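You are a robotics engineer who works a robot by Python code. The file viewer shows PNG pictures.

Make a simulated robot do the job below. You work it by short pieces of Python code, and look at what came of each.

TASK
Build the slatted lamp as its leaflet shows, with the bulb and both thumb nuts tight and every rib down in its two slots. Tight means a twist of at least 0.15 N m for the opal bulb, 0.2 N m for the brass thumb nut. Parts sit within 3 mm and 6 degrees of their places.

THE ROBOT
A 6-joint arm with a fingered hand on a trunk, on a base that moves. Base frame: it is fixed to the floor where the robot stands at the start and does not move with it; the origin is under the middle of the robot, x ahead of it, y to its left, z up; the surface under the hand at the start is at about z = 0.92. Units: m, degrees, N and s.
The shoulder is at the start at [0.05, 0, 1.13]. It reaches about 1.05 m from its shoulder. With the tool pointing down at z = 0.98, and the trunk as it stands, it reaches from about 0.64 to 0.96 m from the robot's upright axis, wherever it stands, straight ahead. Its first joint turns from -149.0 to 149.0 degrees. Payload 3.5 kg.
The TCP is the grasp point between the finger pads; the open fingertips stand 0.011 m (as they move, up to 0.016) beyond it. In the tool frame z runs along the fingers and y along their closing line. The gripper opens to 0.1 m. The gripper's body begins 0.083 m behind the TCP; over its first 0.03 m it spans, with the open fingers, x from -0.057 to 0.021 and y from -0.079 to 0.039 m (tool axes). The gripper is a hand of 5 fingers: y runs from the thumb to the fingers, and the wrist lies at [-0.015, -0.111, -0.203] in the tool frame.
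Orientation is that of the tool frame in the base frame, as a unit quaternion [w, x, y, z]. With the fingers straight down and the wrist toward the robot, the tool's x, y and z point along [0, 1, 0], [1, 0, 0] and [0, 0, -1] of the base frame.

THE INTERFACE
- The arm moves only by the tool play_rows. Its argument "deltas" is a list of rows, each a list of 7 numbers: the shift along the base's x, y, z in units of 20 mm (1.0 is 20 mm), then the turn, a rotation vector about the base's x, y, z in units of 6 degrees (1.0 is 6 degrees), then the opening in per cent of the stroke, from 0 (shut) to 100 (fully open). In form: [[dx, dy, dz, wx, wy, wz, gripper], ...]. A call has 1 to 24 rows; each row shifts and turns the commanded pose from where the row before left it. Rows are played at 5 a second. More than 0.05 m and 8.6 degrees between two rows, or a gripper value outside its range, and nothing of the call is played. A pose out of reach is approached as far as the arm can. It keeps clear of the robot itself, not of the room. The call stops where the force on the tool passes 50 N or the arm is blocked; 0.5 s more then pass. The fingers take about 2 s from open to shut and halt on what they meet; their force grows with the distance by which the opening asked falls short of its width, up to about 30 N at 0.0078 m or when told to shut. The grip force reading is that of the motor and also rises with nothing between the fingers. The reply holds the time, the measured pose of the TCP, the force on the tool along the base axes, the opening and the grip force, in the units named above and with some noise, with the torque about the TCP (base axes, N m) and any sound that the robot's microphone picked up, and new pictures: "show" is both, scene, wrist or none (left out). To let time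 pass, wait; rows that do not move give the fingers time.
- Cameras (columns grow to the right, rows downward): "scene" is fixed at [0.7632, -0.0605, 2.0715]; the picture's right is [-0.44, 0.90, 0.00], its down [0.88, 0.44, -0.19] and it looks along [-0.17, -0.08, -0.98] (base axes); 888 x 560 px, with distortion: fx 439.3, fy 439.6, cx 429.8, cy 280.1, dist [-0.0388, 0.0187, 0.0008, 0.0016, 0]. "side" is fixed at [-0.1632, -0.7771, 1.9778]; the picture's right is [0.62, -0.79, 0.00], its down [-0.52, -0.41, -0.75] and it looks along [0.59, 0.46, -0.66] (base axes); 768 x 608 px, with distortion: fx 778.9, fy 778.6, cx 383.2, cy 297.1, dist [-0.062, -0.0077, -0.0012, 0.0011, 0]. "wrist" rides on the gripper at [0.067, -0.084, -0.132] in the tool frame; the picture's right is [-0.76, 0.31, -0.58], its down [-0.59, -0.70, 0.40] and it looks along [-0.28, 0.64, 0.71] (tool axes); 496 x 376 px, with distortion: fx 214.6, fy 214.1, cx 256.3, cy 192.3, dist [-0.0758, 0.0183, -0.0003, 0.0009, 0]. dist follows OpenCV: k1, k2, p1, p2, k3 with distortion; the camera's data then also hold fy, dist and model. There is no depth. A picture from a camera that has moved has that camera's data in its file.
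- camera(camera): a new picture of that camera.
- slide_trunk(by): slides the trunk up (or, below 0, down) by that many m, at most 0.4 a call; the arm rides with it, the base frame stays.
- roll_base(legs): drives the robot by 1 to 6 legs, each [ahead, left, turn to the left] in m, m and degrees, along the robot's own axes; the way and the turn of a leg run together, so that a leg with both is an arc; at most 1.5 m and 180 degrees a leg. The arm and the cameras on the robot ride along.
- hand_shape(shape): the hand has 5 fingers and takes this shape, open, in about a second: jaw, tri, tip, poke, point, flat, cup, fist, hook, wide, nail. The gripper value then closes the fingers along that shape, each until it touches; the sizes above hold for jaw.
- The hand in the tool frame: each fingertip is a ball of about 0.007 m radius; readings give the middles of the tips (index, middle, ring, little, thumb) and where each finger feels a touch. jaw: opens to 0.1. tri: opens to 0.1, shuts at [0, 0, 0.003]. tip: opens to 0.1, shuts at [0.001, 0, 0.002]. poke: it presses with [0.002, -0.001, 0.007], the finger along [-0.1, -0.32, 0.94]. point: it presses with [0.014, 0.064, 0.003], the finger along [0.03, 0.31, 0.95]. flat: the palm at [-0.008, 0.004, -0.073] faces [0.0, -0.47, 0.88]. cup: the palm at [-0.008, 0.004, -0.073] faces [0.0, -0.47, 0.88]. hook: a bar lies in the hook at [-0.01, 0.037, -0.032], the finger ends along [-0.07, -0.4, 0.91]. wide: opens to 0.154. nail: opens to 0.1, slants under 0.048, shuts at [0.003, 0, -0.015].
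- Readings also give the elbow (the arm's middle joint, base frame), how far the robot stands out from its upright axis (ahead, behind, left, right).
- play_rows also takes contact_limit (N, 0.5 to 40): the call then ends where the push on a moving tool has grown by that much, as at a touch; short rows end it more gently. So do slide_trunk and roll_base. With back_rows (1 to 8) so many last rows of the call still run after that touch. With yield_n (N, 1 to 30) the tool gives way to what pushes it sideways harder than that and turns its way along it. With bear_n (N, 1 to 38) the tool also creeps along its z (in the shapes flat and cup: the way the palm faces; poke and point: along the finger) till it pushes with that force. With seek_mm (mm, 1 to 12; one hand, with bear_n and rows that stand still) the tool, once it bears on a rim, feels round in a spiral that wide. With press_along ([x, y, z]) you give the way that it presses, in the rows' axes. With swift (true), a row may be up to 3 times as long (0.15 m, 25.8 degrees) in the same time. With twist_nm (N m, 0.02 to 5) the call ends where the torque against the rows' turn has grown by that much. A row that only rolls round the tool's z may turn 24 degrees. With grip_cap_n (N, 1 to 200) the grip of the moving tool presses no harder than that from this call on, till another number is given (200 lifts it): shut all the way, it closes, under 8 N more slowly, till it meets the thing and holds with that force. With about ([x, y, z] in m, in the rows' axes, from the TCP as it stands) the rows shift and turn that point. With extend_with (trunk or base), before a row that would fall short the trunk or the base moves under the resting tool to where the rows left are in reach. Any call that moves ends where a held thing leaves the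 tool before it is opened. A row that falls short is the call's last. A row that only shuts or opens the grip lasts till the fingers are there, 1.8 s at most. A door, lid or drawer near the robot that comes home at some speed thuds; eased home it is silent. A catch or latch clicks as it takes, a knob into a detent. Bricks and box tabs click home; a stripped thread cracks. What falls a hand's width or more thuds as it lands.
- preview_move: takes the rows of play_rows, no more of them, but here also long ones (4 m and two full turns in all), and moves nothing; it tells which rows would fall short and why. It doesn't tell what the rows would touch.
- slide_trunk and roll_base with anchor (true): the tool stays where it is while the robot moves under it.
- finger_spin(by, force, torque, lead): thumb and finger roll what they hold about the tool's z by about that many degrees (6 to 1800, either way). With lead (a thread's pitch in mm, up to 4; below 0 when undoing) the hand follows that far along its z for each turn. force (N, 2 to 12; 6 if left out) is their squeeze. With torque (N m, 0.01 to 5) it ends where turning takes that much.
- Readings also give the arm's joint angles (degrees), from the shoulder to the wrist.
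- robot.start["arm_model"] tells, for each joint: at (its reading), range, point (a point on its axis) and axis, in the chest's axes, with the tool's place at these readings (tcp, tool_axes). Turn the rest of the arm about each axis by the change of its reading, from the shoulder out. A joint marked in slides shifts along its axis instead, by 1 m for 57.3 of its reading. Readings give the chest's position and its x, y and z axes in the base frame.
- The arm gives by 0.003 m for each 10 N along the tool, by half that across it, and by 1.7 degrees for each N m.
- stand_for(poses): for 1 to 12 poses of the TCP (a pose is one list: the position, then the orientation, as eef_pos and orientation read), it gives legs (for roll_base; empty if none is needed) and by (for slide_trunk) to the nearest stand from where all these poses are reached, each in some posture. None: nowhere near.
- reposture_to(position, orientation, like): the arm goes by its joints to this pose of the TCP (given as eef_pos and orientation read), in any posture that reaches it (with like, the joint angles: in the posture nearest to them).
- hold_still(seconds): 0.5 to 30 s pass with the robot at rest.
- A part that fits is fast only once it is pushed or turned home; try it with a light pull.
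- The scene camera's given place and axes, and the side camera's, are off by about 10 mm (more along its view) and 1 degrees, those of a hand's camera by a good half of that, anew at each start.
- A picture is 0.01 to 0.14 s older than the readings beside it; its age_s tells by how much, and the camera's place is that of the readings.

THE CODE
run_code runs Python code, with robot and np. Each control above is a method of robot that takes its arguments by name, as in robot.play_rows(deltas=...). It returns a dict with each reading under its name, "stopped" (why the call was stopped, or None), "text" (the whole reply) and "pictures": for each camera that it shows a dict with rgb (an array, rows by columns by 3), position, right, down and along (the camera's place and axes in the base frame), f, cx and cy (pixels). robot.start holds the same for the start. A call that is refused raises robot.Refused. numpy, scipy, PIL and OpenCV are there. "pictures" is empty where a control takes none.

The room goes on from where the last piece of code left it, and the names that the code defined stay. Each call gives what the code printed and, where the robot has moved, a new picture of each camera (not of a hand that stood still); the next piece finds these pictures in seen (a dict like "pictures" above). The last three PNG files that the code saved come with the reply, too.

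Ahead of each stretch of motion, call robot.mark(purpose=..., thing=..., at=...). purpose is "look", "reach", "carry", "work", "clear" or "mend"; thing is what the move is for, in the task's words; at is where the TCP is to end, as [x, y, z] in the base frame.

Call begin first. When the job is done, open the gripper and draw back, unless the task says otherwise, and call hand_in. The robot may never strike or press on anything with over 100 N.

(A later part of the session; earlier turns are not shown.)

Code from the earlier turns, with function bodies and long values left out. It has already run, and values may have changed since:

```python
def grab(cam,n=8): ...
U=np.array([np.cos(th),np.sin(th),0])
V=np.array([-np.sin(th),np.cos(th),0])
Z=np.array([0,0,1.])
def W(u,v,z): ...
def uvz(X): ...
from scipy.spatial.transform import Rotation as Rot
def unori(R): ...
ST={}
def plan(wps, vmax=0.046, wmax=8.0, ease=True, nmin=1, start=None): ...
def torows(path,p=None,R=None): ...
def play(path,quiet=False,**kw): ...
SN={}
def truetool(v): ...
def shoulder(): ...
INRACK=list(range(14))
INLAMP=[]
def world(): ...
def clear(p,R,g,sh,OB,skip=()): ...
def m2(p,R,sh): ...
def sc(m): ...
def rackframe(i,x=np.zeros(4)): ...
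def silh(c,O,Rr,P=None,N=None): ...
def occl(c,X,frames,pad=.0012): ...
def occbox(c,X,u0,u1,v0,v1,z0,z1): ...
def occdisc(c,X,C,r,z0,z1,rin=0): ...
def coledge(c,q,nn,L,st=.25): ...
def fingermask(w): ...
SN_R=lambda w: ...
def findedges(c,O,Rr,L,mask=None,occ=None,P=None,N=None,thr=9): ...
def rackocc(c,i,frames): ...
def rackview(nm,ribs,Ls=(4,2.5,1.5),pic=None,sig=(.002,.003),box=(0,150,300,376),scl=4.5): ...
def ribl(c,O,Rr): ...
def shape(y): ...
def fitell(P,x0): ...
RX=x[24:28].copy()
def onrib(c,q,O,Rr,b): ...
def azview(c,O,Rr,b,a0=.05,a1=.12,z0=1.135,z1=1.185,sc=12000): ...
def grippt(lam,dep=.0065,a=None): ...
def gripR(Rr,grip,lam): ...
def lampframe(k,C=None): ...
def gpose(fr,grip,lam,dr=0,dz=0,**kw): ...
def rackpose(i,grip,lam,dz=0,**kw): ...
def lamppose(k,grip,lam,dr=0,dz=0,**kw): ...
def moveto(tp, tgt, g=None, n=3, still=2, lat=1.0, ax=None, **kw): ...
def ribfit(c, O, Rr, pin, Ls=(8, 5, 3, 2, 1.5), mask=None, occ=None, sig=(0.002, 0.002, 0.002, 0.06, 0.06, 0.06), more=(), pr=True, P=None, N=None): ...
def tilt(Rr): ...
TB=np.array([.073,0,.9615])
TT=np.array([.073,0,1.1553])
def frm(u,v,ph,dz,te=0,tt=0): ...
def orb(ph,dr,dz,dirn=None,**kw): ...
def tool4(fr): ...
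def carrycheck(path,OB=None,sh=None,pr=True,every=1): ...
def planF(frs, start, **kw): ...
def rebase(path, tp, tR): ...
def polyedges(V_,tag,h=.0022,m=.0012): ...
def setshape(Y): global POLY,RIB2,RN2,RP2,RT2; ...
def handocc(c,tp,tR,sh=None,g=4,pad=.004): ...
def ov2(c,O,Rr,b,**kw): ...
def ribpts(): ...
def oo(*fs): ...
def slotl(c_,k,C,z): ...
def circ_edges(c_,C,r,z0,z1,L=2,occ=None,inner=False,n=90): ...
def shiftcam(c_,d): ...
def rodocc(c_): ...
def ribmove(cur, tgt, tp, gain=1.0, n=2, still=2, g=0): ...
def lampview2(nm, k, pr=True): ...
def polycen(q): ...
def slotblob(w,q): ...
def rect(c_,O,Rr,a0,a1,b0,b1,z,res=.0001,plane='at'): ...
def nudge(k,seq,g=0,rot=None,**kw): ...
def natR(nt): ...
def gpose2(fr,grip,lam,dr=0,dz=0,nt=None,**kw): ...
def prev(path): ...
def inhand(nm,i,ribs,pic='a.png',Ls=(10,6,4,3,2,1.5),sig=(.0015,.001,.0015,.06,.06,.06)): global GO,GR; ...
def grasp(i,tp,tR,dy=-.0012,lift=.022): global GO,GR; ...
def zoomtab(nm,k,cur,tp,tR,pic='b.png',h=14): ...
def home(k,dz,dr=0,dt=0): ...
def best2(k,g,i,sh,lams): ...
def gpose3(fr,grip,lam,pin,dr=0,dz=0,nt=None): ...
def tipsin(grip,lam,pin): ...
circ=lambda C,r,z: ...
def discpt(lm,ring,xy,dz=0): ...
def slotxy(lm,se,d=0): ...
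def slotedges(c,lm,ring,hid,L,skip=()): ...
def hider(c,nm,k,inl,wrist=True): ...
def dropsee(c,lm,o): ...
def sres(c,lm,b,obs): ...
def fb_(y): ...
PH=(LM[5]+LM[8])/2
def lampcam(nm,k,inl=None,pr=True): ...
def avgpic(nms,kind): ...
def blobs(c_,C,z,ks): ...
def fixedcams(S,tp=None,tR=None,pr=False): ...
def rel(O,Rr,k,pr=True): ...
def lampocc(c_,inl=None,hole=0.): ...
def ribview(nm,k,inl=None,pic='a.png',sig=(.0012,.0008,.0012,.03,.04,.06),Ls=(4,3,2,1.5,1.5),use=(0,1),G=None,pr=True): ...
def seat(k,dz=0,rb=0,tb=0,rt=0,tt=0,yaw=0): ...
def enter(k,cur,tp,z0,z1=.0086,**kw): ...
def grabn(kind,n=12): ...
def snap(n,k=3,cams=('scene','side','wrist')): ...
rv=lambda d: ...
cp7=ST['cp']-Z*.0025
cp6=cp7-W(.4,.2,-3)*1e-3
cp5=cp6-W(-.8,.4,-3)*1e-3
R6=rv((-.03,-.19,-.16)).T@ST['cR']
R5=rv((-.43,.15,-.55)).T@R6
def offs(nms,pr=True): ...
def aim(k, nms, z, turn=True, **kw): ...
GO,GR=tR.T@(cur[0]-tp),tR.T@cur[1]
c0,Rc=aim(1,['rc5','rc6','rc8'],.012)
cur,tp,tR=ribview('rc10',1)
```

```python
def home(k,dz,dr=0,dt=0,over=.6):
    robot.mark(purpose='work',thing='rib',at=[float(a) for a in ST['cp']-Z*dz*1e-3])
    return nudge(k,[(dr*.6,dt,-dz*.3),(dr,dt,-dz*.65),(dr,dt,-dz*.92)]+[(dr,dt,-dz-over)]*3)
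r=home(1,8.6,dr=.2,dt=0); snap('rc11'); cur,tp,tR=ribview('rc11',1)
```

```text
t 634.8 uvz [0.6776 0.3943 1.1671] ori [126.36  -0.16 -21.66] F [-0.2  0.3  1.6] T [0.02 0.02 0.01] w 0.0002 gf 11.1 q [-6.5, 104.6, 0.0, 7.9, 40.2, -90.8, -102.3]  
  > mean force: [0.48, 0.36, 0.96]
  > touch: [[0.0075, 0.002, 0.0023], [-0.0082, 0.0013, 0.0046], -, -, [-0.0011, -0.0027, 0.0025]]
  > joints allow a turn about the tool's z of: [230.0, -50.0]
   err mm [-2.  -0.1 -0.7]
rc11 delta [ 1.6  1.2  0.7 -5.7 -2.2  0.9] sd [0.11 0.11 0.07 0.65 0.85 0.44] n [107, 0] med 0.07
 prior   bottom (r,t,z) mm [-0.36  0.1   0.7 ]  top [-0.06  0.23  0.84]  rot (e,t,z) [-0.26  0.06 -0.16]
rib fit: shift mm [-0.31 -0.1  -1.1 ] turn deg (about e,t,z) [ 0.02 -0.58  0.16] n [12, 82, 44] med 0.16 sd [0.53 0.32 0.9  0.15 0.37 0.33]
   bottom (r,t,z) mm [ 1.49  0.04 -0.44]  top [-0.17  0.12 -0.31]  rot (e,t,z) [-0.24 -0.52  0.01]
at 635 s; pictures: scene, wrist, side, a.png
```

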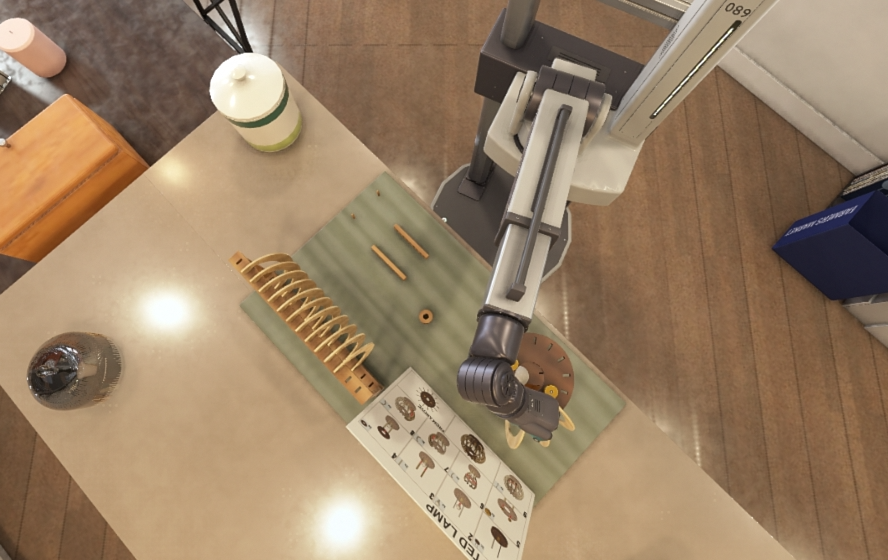

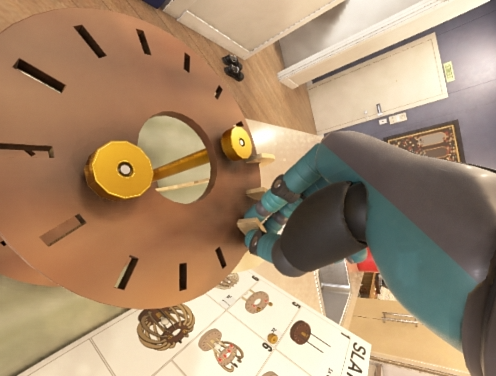

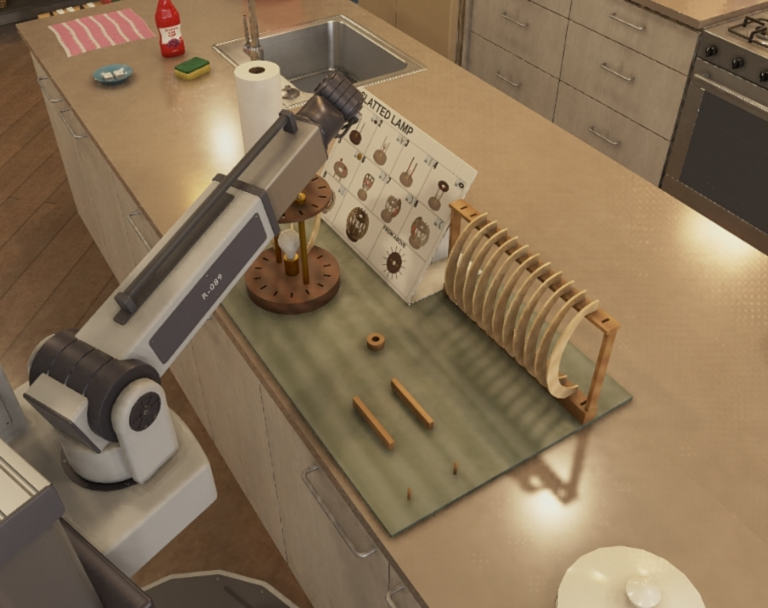

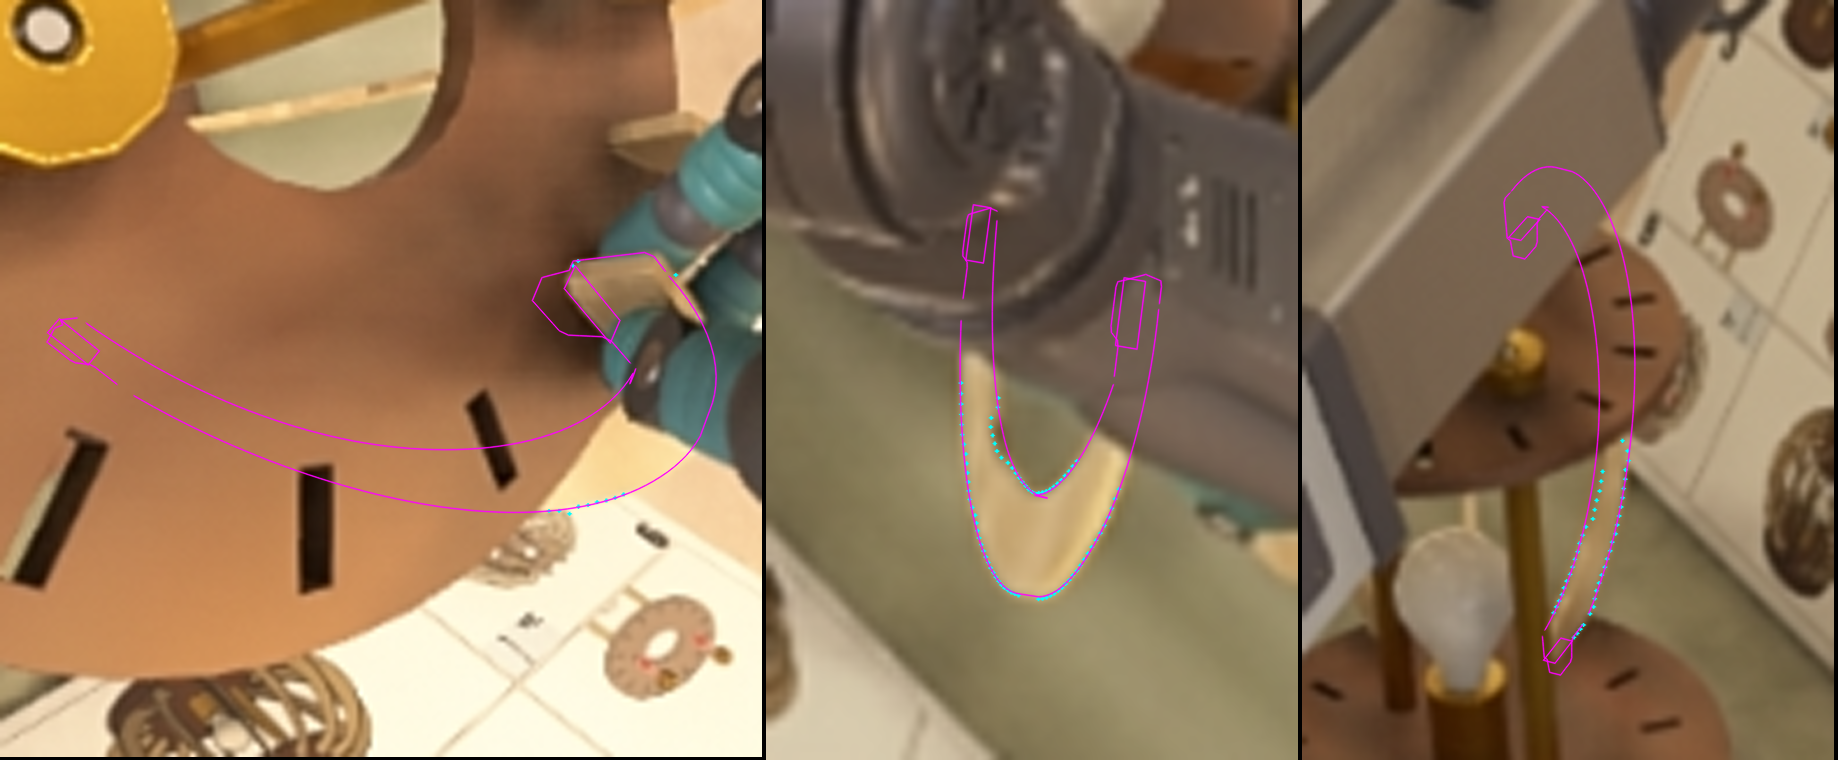

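```python
INLAMP.append(1); sh=shoulder()
NT=np.array([-.09,.996,.025]); NT/=np.linalg.norm(NT); pinB=np.array([.0783,1.1659]); lam=-21.5
for nt in(NT,np.array([-.035,.9993,.015])): print('lamp0',np.min([m2(*gpose3(lampframe(0),'B',lam,pinB,dr,dz,nt),sh) for dr,dz in((0,0),(0,.018),(.012,.02))],0).round(1),'rack',np.min([m2(*gpose3(rackframe(1,RX),'B',lam,pinB,0,dz,nt),sh) for dz in(0,.03)],0).round(1))
pg,Rg=gpose3(rackframe(1,RX),'B',lam,pinB); ph_=pg-Rg[:,2]*.010+Z*.016
c0,R0_=ST['cp'].copy(),ST['cR'].copy(); c1=c0+Z*.0008; p1=c1-R0_[:,2]*.012+Z*.02
o1=unori(R0_); o2=unori(Rg); print(o1,o2,uvz(ph_))
pa=[(c1,R0_,0),(c1,R0_,14)]
pb=plan([(uvz(p1),o1,14),((.70,.30,1.215),(85,0,-22),13),((.735,.12,1.215),(15,0,-22),12),((.78,-.09,1.215),(-50,0,-22),11),(uvz(ph_+Z*.010-U*.012+V*.012),(o2[0]+3,o2[1],o2[2]),10.5),(uvz(ph_),o2,10.5)],start=(c1,R0_,14),wmax=8.3)
OB=world(); print(len(pb),[m2(p,R,sh).round().tolist() for p,R,g in pb]); print(min(clear(p,R,g,sh,OB)[0] for p,R,g in pb),clear(pg,Rg,10.5,sh,OB)[:4])
```

```text
lamp0 [ 5.  98.9] rack [ 5.7 22.1]
lamp0 [ 5.9 93.2] rack [ 3.9 16.5]
[126.4888   0.0814 -21.6657] [-84.9872  -0.6052 -21.5373] [ 0.8674 -0.2093  1.194 ]
28 [[5.0, 143.0], [2.0, 128.0], [2.0, 112.0], [2.0, 96.0], [4.0, 82.0], [8.0, 69.0], [12.0, 58.0], [19.0, 48.0], [25.0, 40.0], [25.0, 34.0], [24.0, 30.0], [24.0, 29.0], [24.0, 30.0], [25.0, 33.0], [25.0, 39.0], [25.0, 46.0], [26.0, 55.0], [26.0, 65.0], [27.0, 78.0], [27.0, 93.0], [24.0, 111.0], [21.0, 131.0], [18.0, 155.0], [15.0, 148.0], [12.0, 114.0], [9.0, 76.0], [6.0, 35.0], [6.0, 20.0]]
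(0.013725565676384416, 'index', 'ribs') [(0.0005338680266806783, 'thumb', 'ribs'), (0.0034840126709584805, 'index', 'ribs'), (0.004787139584230003, 'index', 'rackframe'), (0.005143210283288528, 'thumb', 'rackframe')]
at 635 s; pictures: none, as the robot has not moved
```

```python
pb=plan([(uvz(p1),(o1[0]-2,o1[1],-23),14),((.712,.32,1.208),(88,0,-25),13),((.735,.12,1.212),(15,0,-22),12),((.78,-.09,1.213),(-50,0,-21),11),(uvz(ph_+Z*.010-U*.012+V*.012),(o2[0]+3,o2[1],o2[2]+1),10.5),(uvz(ph_),o2,10.5)],start=(c1,R0_,14),wmax=8.3)
print(len(pb),[m2(p,R,sh).round().tolist() for p,R,g in pb]); print(min(clear(p,R,g,sh,OB)[0] for p,R,g in pb))
out=robot.preview_move(deltas=torows((pa+pb)[:24])); print(out['text'][:100])
if out['text'].startswith('every row'):
    PIN=pinB
    robot.mark(purpose='clear',thing='rib',at=[float(a) for a in p1]); r=play(pa+pb[:6],quiet=True)
    robot.mark(purpose='reach',thing='rib',at=[float(a) for a in pg]); r=play(pb[6:]+[pb[-1]]*2)
    snap('rd1'); c,D=rackview('rd1',[1,2,3,4],pic='a.png',box=(0,100,330,376),scl=3); tp,tR=truetool('rd1'); print(uvz(tp).round(4),unori(tR).round(1),(Rg.T@(pg-tp)*1e3).round(1))
```

```text
28 [[6.0, 137.0], [6.0, 119.0], [6.0, 106.0], [7.0, 94.0], [9.0, 82.0], [12.0, 71.0], [17.0, 60.0], [24.0, 51.0], [26.0, 43.0], [26.0, 38.0], [25.0, 34.0], [25.0, 32.0], [25.0, 31.0], [25.0, 33.0], [25.0, 38.0], [25.0, 45.0], [26.0, 53.0], [26.0, 64.0], [27.0, 77.0], [27.0, 92.0], [24.0, 110.0], [22.0, 130.0], [19.0, 153.0], [16.0, 150.0], [13.0, 117.0], [10.0, 79.0], [7.0, 37.0], [6.0, 20.0]]
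(0.013725565676384222, 'index', 'ribs')
every row is in reach
fingertips at the last pose, as now bent (base frame): [[0.717, -0.315, 1.208]
t 643.4 uvz [ 0.8669 -0.2092  1.1926] ori [-85.13  -0.72 -21.46] F [ 0.1 -0.2  0.1] T [ 0.02 -0.03 -0.02] w 0.0115 gf 0.0 q [26.9, 103.4, 0.0, 17.8, -42.9, -109.2, 57.7]  
  > mean force: [0.02, -0.03, -0.16]
  > joints allow a turn about the tool's z of: [10.0, -120.0]
   err mm [-0.5  0.1 -1.4]
rd1 delta [0.8 0.9 0.9 1.9 0.5 1.1] n 381 med |res| 0.13
[ 0.8659 -0.2092  1.1934] [-85.1  -0.7 -21.6] [ 7.1  0.3 23.8]
at 643 s; pictures: scene, wrist, side, a.png
```

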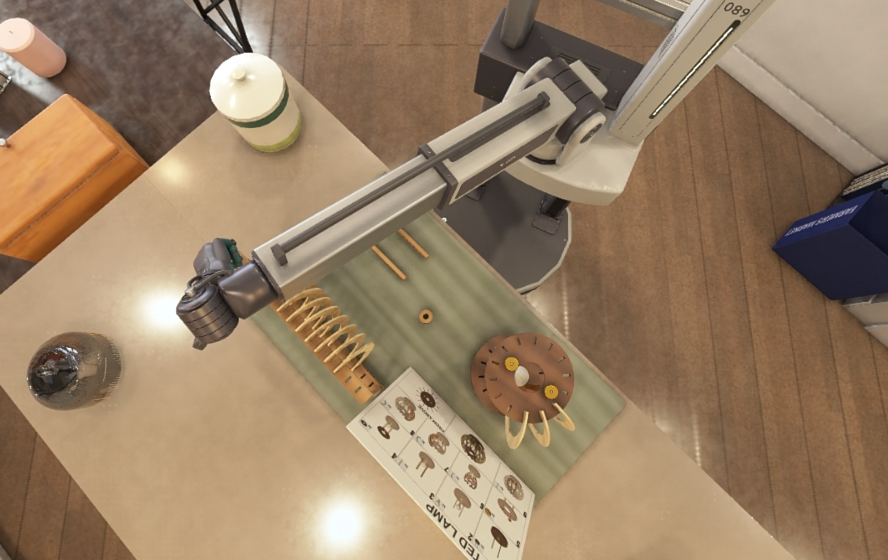

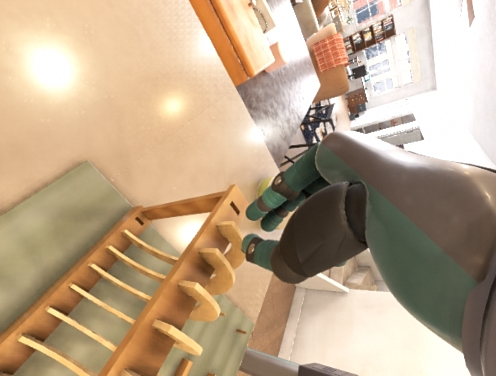

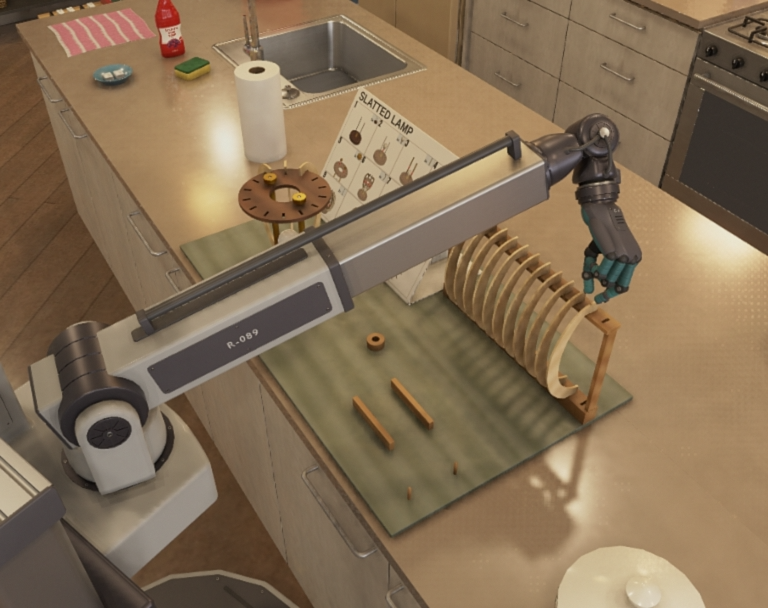

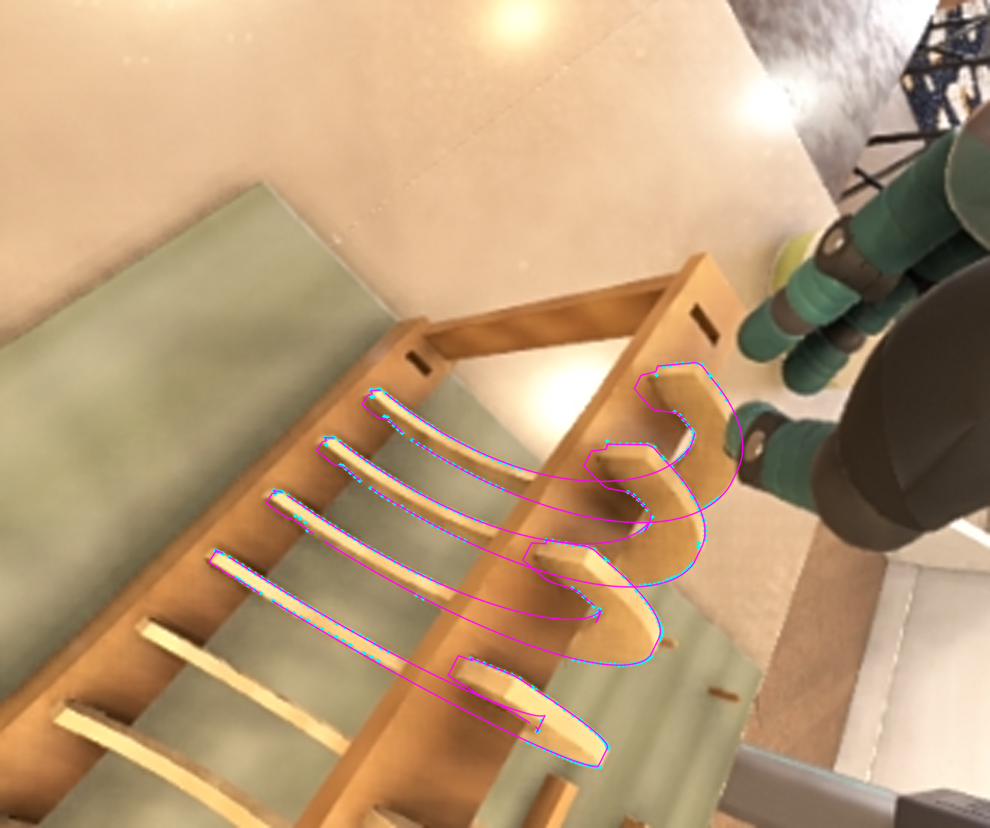

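```python
def pick(tag,i,ribs,pg,Rg,tp,dest,yoff=.0003,ax=None,lift=.021,pic='a.png',ygrip=.0005):
    global GO,GR
    r=moveto(tp,pg+Rg[:,1]*yoff,g=10.5,n=3,still=2,lat=.6,ax=ax)
    if r['stopped']: return None
    snap(tag+'2',cams=('wrist',)); rackview(tag+'2',ribs); tp,tR=truetool(tag+'2'); e=Rg.T@(pg-tp); print('left to go (tool xyz) mm',(e*1e3).round(1))
    if np.abs(e).max()>.0025: print('TOO FAR'); return None
    d=Rg@(e-[0,ygrip,0]); O,Rr=rackframe(i,RX); GO,GR=tR.T@(O-tp-d),tR.T@Rr; c0=ST['cp']+d; R=ST['cR'].copy()
    r=play([(c0,R,10.5)]+[(c0,R,0)]*2,grip_cap_n=12); t=r.get('touch',[None]*5)
    if any(t[j] is None for j in(0,1,4)): print('NOT ALL TIPS TOUCH'); return None
    robot.mark(purpose='carry',thing='rib',at=[float(a) for a in dest])
    r=play([(c0+Z*d,R,0) for d in(.004,.012,lift,lift,lift)]); INRACK.remove(i); snap(tag+'3'); print(r['fingertips'])
    return inhand(tag+'3',i,[j for j in ribs if j!=i],Ls=(6,4,3,2,1.5),pic=pic)
pinB=np.array([.0772,1.1659]); PIN=pinB; pg,Rg=gpose3(rackframe(1,RX),'B',lam,pinB)
res=pick('rd',1,[1,2,3,4],pg,Rg,tp,gpose3(lampframe(0),'B',lam,pinB)[0],ax=-Z)
if res: cur,tp,tR=res
```

```text
t 644.6 uvz [ 0.866  -0.2102  1.1696] ori [-85.13  -0.72 -21.46] F [-0.3  0.1 -0.3] T [-0.01  0.03  0.02] w 0.0115 gf 0.0 q [27.0, 101.7, 0.0, 17.5, -42.5, -107.9, 58.8]  
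  > mean force: [0.35, -0.36, 0.08]
  > joints allow a turn about the tool's z of: [10.0, -120.0]
   err mm [-0.3 -0.4  0.3]
rd2 delta [ 0.7  1.6  0.5  1.  -2.7  0.2] n 372 med |res| 0.13
left to go (tool xyz) mm [0.6 0.2 0.2]
t 646.5 uvz [ 0.8662 -0.21    1.1696] ori [-85.11  -0.81 -21.69] F [-0.3  0.1  0.5] T [-0.01 -0.03  0.02] w 0.0009 gf 12.1 q [27.0, 101.7, 0.0, 17.5, -42.5, -107.9, 58.8]  
  > mean force: [0.39, 0.25, -0.06]
  > touch: [[0.0092, 0.0033, 0.0023], [-0.0055, 0.0006, 0.0042], -, -, [0.0002, -0.0023, 0.0017]]
  > joints allow a turn about the tool's z of: [10.0, -120.0]
   err mm [-0.6 -0.5  0.7]
t 647.6 uvz [ 0.866  -0.2106  1.189 ] ori [-85.13  -0.72 -21.46] F [-0.4 -0.4 -0.5] T [ 0.03 -0.02  0.01] w 0.0009 gf 11.4 q [27.0, 103.1, 0.0, 17.7, -42.8, -109.0, 57.8]  
  > mean force: [0.03, -0.24, -0.29]
  > touch: [[0.0089, 0.0036, 0.0027], [-0.0059, 0.0005, 0.0038], -, -, [-0.0001, -0.0022, 0.003]]
  > joints allow a turn about the tool's z of: [10.0, -120.0]
   err mm [-0.9 -1.1 -0.9]
[[0.0078, 0.0095, 0.0032], [-0.0071, 0.0046, 0.0035], [-0.0231, -0.0199, -0.056], [-0.0315, -0.0167, -0.0631], [0.0008, -0.0074, 0.002]]
rd3 delta [ 0.1  1.5 -0.2  0.4 -0.2  1.6] n 309 med |res| 0.14
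rib fit: shift mm [ 0.05  0.24 -0.48] turn deg (about e,t,z) [-0.67  2.03 -5.9 ] n [92] med 0.11 sd [0.39 0.35 0.42 0.08 0.1  0.23]
normal [-0.178  0.981  0.072] pin in tool [0.1 0.8 3.5] top tab [ 0.8685 -0.2098  1.1761] bottom [ 0.8757 -0.2081  0.9824]
at 648 s; pictures: scene, wrist, side, a.png
```

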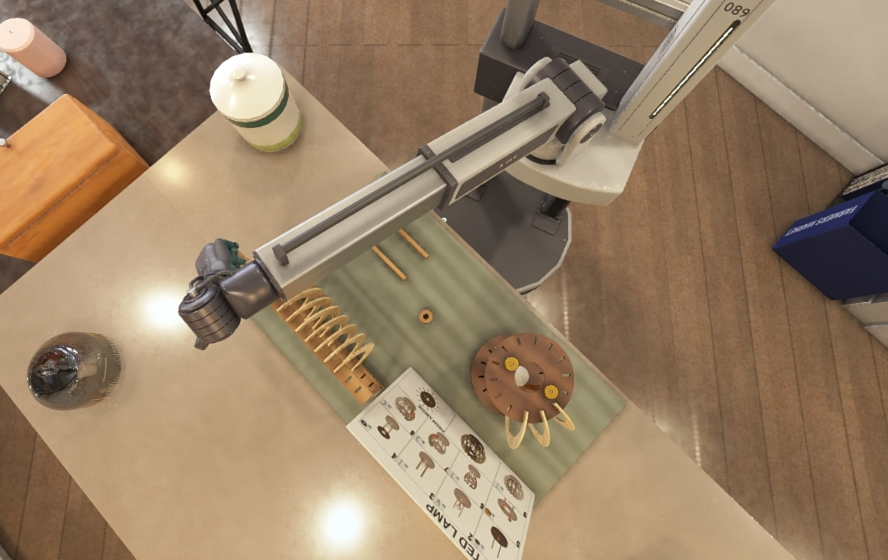

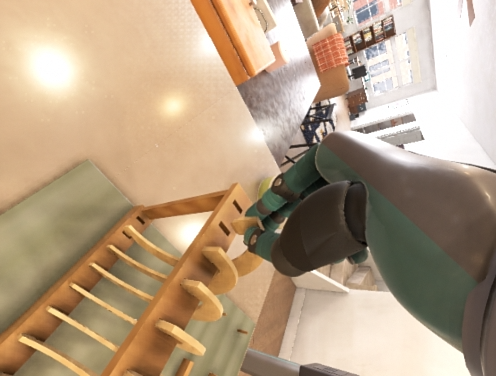

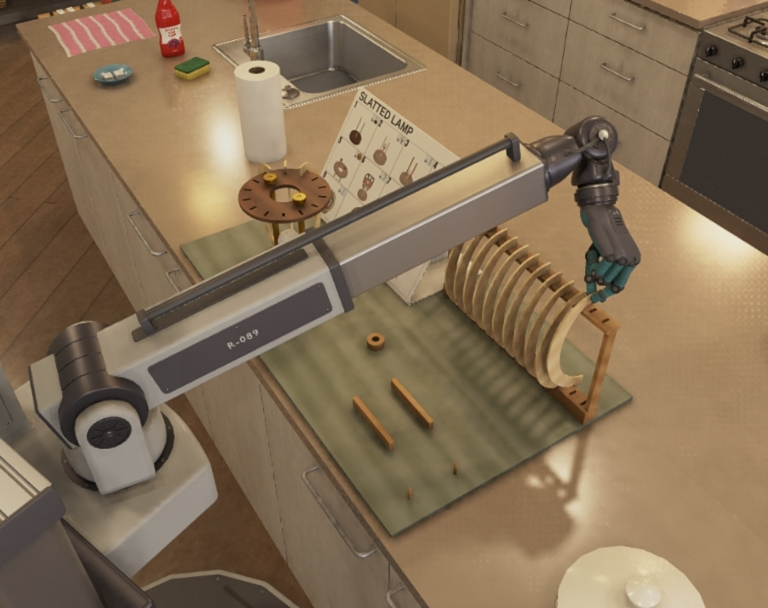

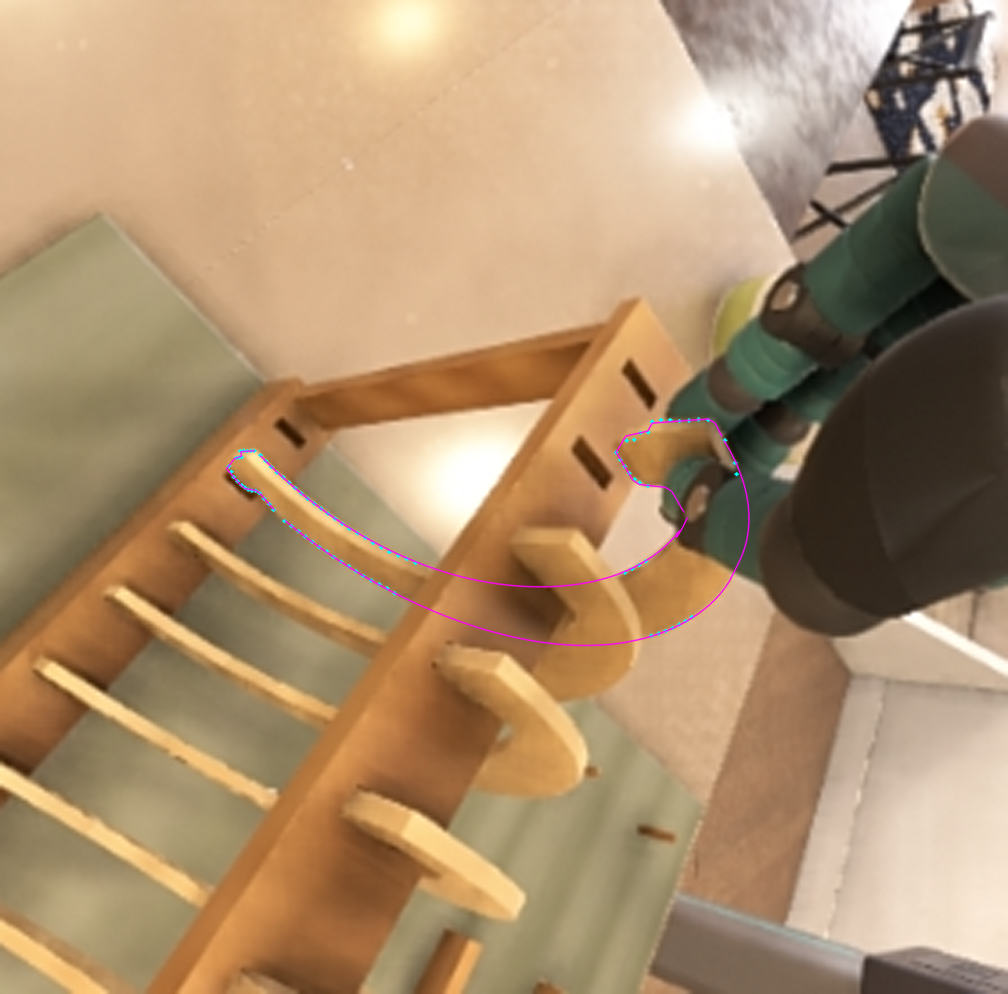

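```python
phi=PH
fa=[frm(.83,-.211,176,.023,tt=1.5),frm(.778,-.206,186,.027),frm(.738,-.10,222,.028),frm(.722,.06,268,.028),frm(.715,.15,290,.027)]
fb=[frm(.708,.235,312,.026),orb(331,.032,.025,338),orb(360+phi-15,.02,.023,360+phi-10),orb(360+phi-2,.009,.021,360+phi-1),orb(phi,.002,.018),seat(0,.0138)]
pa=planF(fa,cur); pb=planF(fb,fa[-1]); print(len(pa),carrycheck(pa,pr=False),len(pb),carrycheck(pb,pr=False))
p=rebase(pa,tp,tR); out=robot.preview_move(deltas=torows(p)); print(out['text'][:100])
if out['text'].startswith('every row'):
    r=play(p); snap('rd4'); cur,tp,tR=inhand('rd4',0,[],Ls=(7,5,3,2,1.5,1.5)); print(r['fingertips'])
```

```text
18 (array([6.2, 5.6]), (0.010343077076146349, 'rib', 'rackframe'), (0.018939734440172672, 'thumb', 'ribs')) 13 (array([6.7, 7.4]), (0.002815705035601598, 'rib', 'lamp'), (0.014381324679998055, 'index', 'lampribs'))
every row is in reach
fingertips at the last pose, as now bent (base frame): [[0.732, -0.088, 1.189]
t 652.4 uvz [0.7161 0.1463 1.1948] ori [ 31.14  -0.45 -24.25] F [ 0.7 -0.2 -0.7] T [0.02 0.01 0.01] w 0.0009 gf 11.5 q [1.1, 111.8, 0.0, 0.5, -11.4, -70.5, -21.4]  
  > touch: [[0.0091, 0.0034, 0.0013], [-0.0078, 0.001, 0.0039], -, -, [-0.0004, -0.002, 0.003]]
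  > joints allow a turn about the tool's z of: [0.0, -40.0]
   err mm [-0.9  0.4 -1.4]
rib fit: shift mm [0.47 0.08 0.5 ] turn deg (about e,t,z) [ 0.83 -1.51 -0.99] n [134] med 0.10 sd [0.48 0.39 0.43 0.08 0.15 0.15]
normal [-0.199  0.978  0.065] pin in tool [-0.5  0.7  3.2] top tab [0.7167 0.1477 1.1824] bottom [0.7214 0.1422 0.9887]
[[0.0078, 0.0095, 0.0032], [-0.009, 0.0058, 0.0045], [-0.0231, -0.0199, -0.056], [-0.0315, -0.0167, -0.0631], [-0.0002, -0.0069, 0.0019]]
at 652 s; pictures: scene, wrist, side, a.png
```

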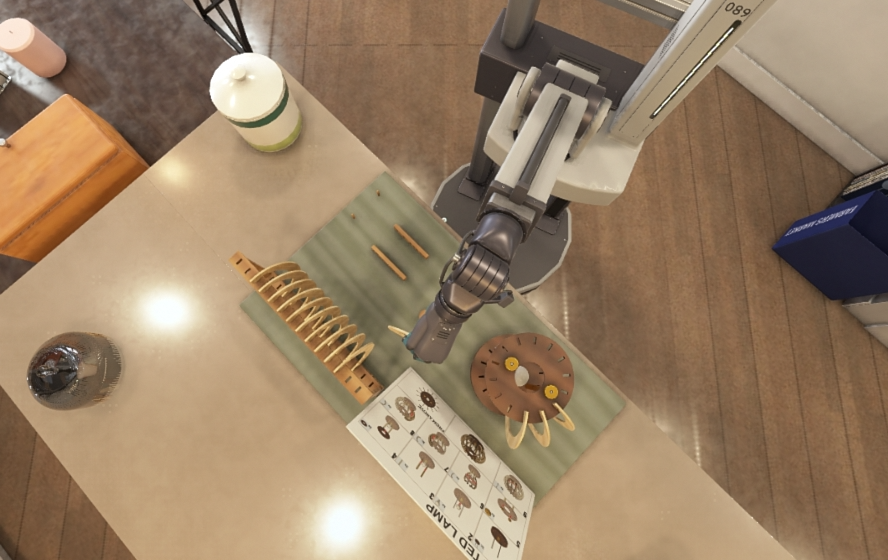

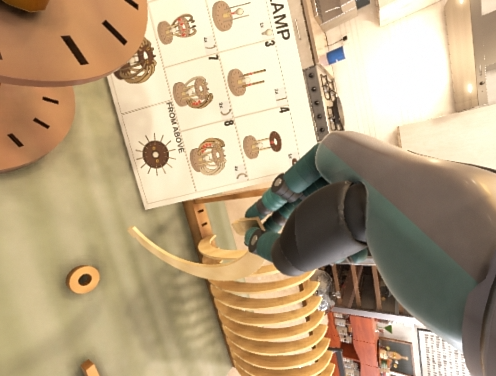

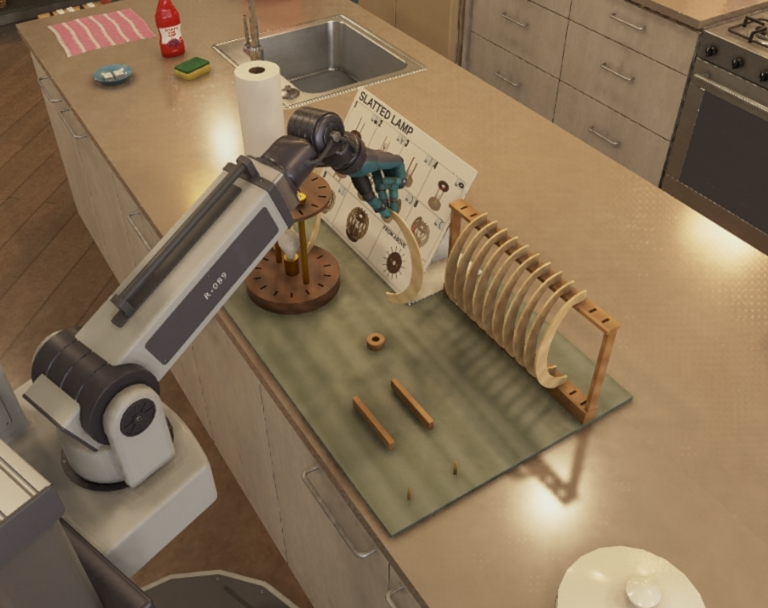

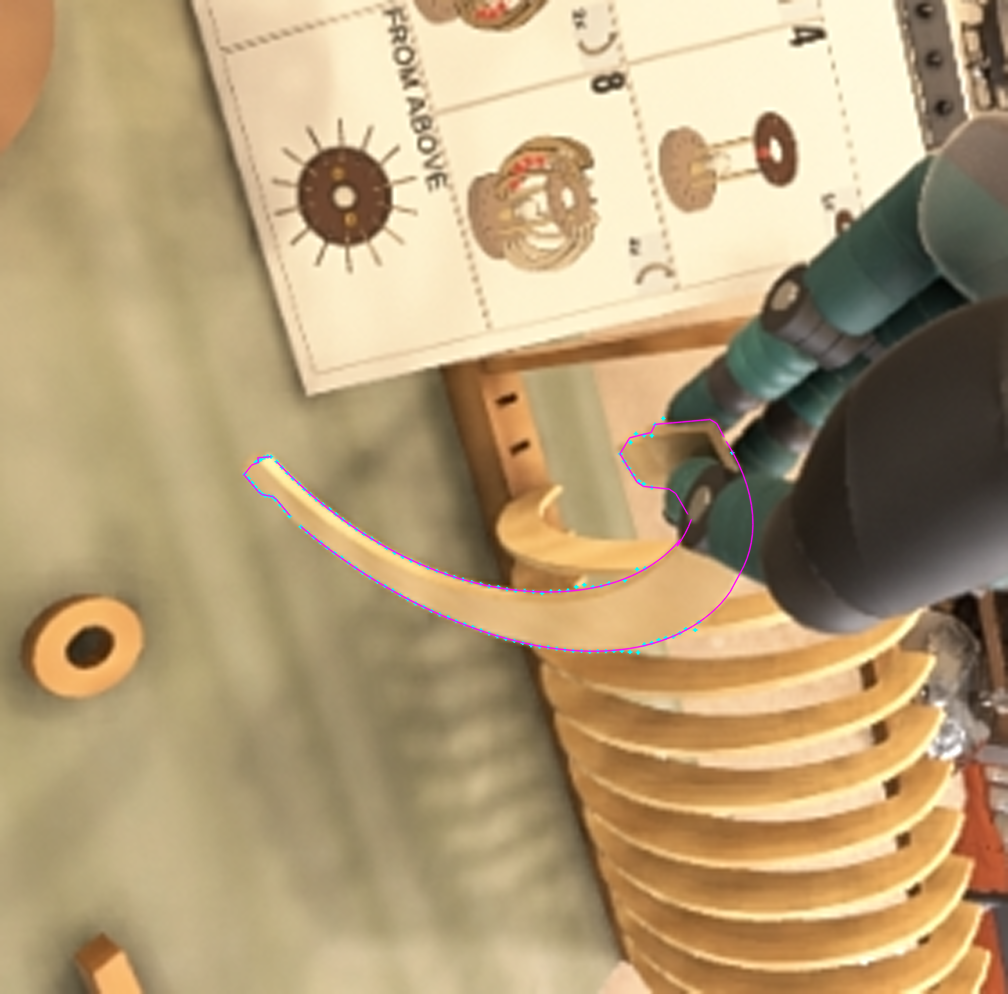

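```python
pb=planF(fb,cur); print(len(pb),carrycheck(pb,pr=False))
off=W(1.1,1.6,-.7)*1e-3; p=[(a-off,b,g) for a,b,g in pb]; p+=[p[-1]]*2
out=robot.preview_move(deltas=torows(p)); print(out['text'][:100])
if out['text'].startswith('every row'):
    r=play(p); snap('rd5'); cur,tp,tR=ribview('rd5',0); offs(['rd5']); print(r['fingertips'])
```

```text
13 (array([4.8, 8.4]), (0.0028157050356021956, 'rib', 'lamp'), (0.013968488832258347, 'index', 'lampribs'))
every row is in reach
fingertips at the last pose, as now bent (base frame): [[0.764, 0.125, 1.176],
t 655.5 uvz [0.6906 0.3609 1.1816] ori [111.8   -1.14 -22.46] F [ 0.4 -0.1 -0.5] T [ 0.03 -0.02  0.03] w 0.0014 gf 11.7 q [-4.7, 106.9, 0.0, 6.2, 35.2, -84.4, -91.6]  
  > mean force: [0.39, 0.0, -0.52]
  > touch: [[0.0084, 0.0041, 0.0024], [-0.0065, 0.0005, 0.0039], -, -, [-0.0014, -0.0019, 0.0026]]
  > joints allow a turn about the tool's z of: [60.0, -60.0]
   err mm [-0.3 -0.2 -1.6]
rd5 delta [ 1.   0.1  0.4 -3.3  0.2  2.1] sd [0.14 0.13 0.08 0.79 0.83 0.41] n [93, 27] med 0.09
 prior   bottom (r,t,z) mm [ 1.29 -0.23 13.71]  top [ 0.48 -0.17 13.85]  rot (e,t,z) [-0.2  -0.36  0.31]
rib fit: shift mm [-1.06 -0.15 -0.11] turn deg (about e,t,z) [-0.73  0.22  0.23] n [46, 105, 135] med 0.24 sd [0.34 0.24 0.3  0.09 0.21 0.23]
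   bottom (r,t,z) mm [-0.58 -3.13 13.63]  top [-0.65 -0.6  13.75]  rot (e,t,z) [-0.93 -0.14  0.54]
 off rd5 [ 1.49  1.54 -0.78] [ 0.02 -0.24  0.31]
[[0.0077, 0.0098, 0.0037], [-0.0084, 0.0059, 0.0044], [-0.0231, -0.0199, -0.056], [-0.0315, -0.0167, -0.0631], [-0.0002, -0.0069, 0.0019]]
at 656 s; pictures: scene, wrist, side, a.png
```

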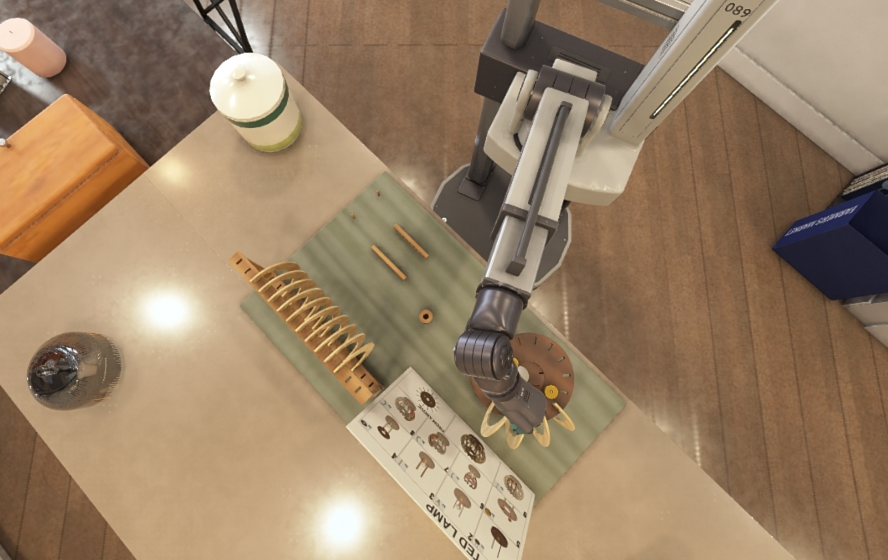

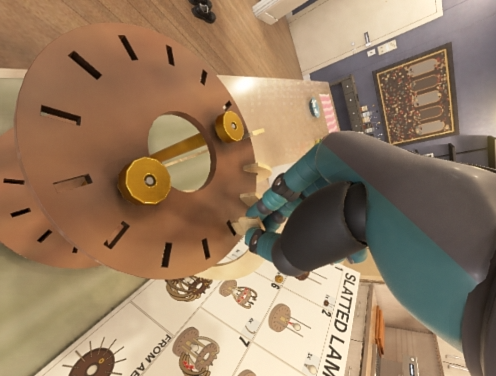

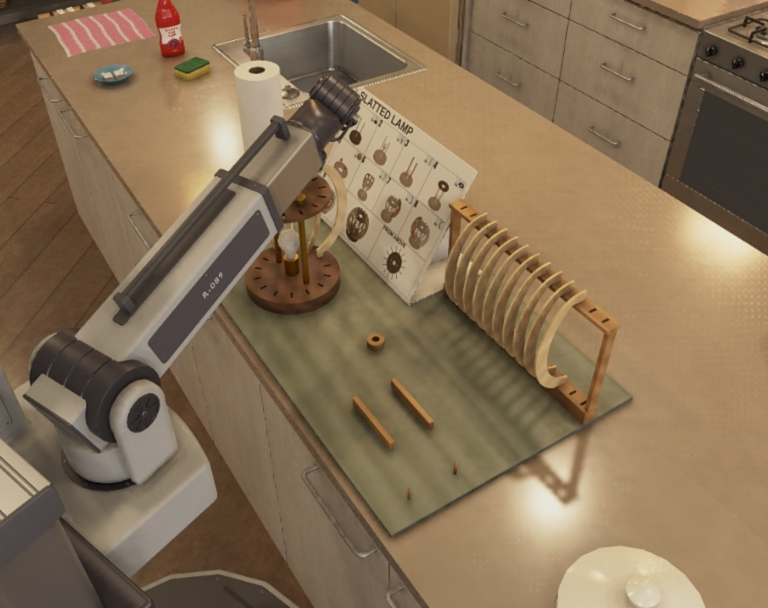

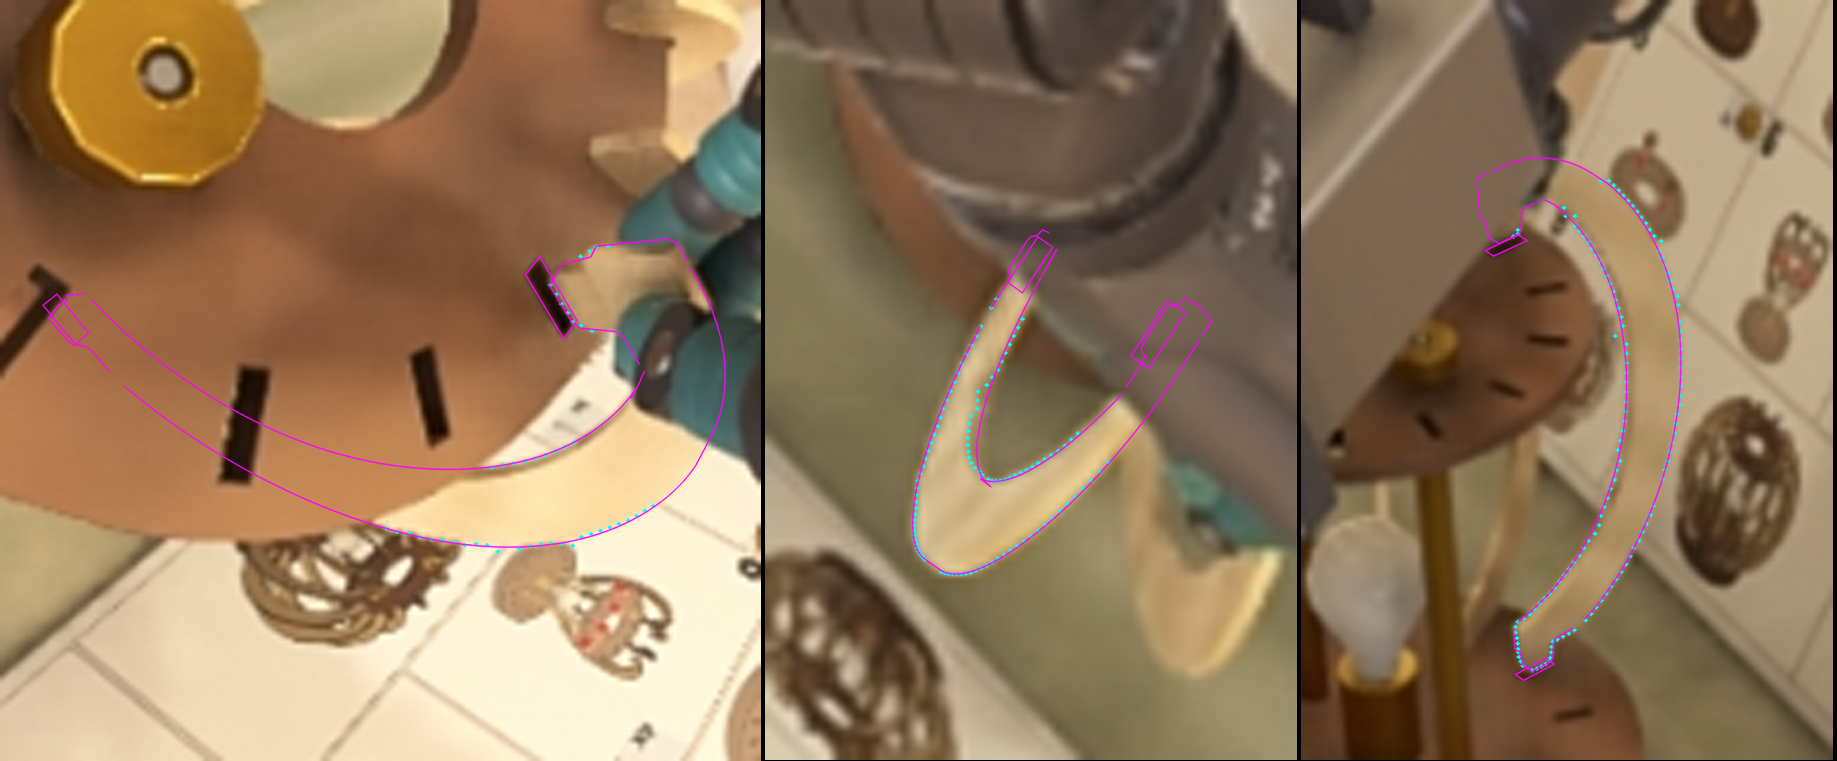

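```python
GO,GR=tR.T@(cur[0]-tp),tR.T@cur[1]
c0,Rc=aim(0,['rc6','rd5','rc9','rd5'],.0116); print((uvz(c0-ST['cp'])*1e3).round(2),np.degrees(uvz(Rot.from_matrix(Rc@ST['cR'].T).as_rotvec())).round(2))
r=play([(c0,Rc,0)]*3); snap('rd6'); cur,tp,tR=ribview('rd6',0); offs(['rd6']);
```

```text
off rc6 [ 0.86  1.98 -0.59] [0.3  0.12 0.43]
 off rd5 [ 1.49  1.54 -0.78] [ 0.02 -0.24  0.31]
 off rc9 [ 1.59  2.04 -0.59] [0.05 0.02 0.14]
 off rd5 [ 1.49  1.54 -0.78] [ 0.02 -0.24  0.31]
[ 0.75  0.11 -2.11] [ 0.66 -0.02 -0.53]
t 656.2 uvz [0.6919 0.3609 1.1806] ori [111.12  -0.66 -22.72] F [-0.4  0.4 -0.7] T [-0.03  0.02  0.  ] w 0.0014 gf 12.2 q [-4.5, 106.6, 0.0, 6.1, 35.7, -83.6, -91.5]  
  > mean force: [-0.04, 0.08, 0.43]
  > touch: [[0.0081, 0.0031, 0.002], [-0.007, 0.0006, 0.0044], -, -, [-0.0015, -0.0016, 0.0026]]
  > joints allow a turn about the tool's z of: [60.0, -60.0]
   err mm [ 0.2 -0.3 -0.5]
rd6 delta [ 2.7  1.4  2.  -5.  -0.2  1.6] sd [0.13 0.13 0.08 0.77 0.75 0.38] n [92, 25] med 0.09
 prior   bottom (r,t,z) mm [ 0.98 -0.58 11.67]  top [ 0.63 -0.44 11.81]  rot (e,t,z) [-0.22 -0.22  0.02]
rib fit: shift mm [-0.   -0.27  0.13] turn deg (about e,t,z) [-0.28 -0.05  1.23] n [46, 106, 129] med 0.27 sd [0.27 0.28 0.34 0.11 0.17 0.23]
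   bottom (r,t,z) mm [ 1.19 -1.97 11.81]  top [ 0.65 -0.89 11.94]  rot (e,t,z) [-0.5  -0.27  1.24]
 off rd6 [ 1.99  1.48 -0.61] [ 0.07 -0.19  0.32]
at 656 s; pictures: scene, wrist, side, a.png
```

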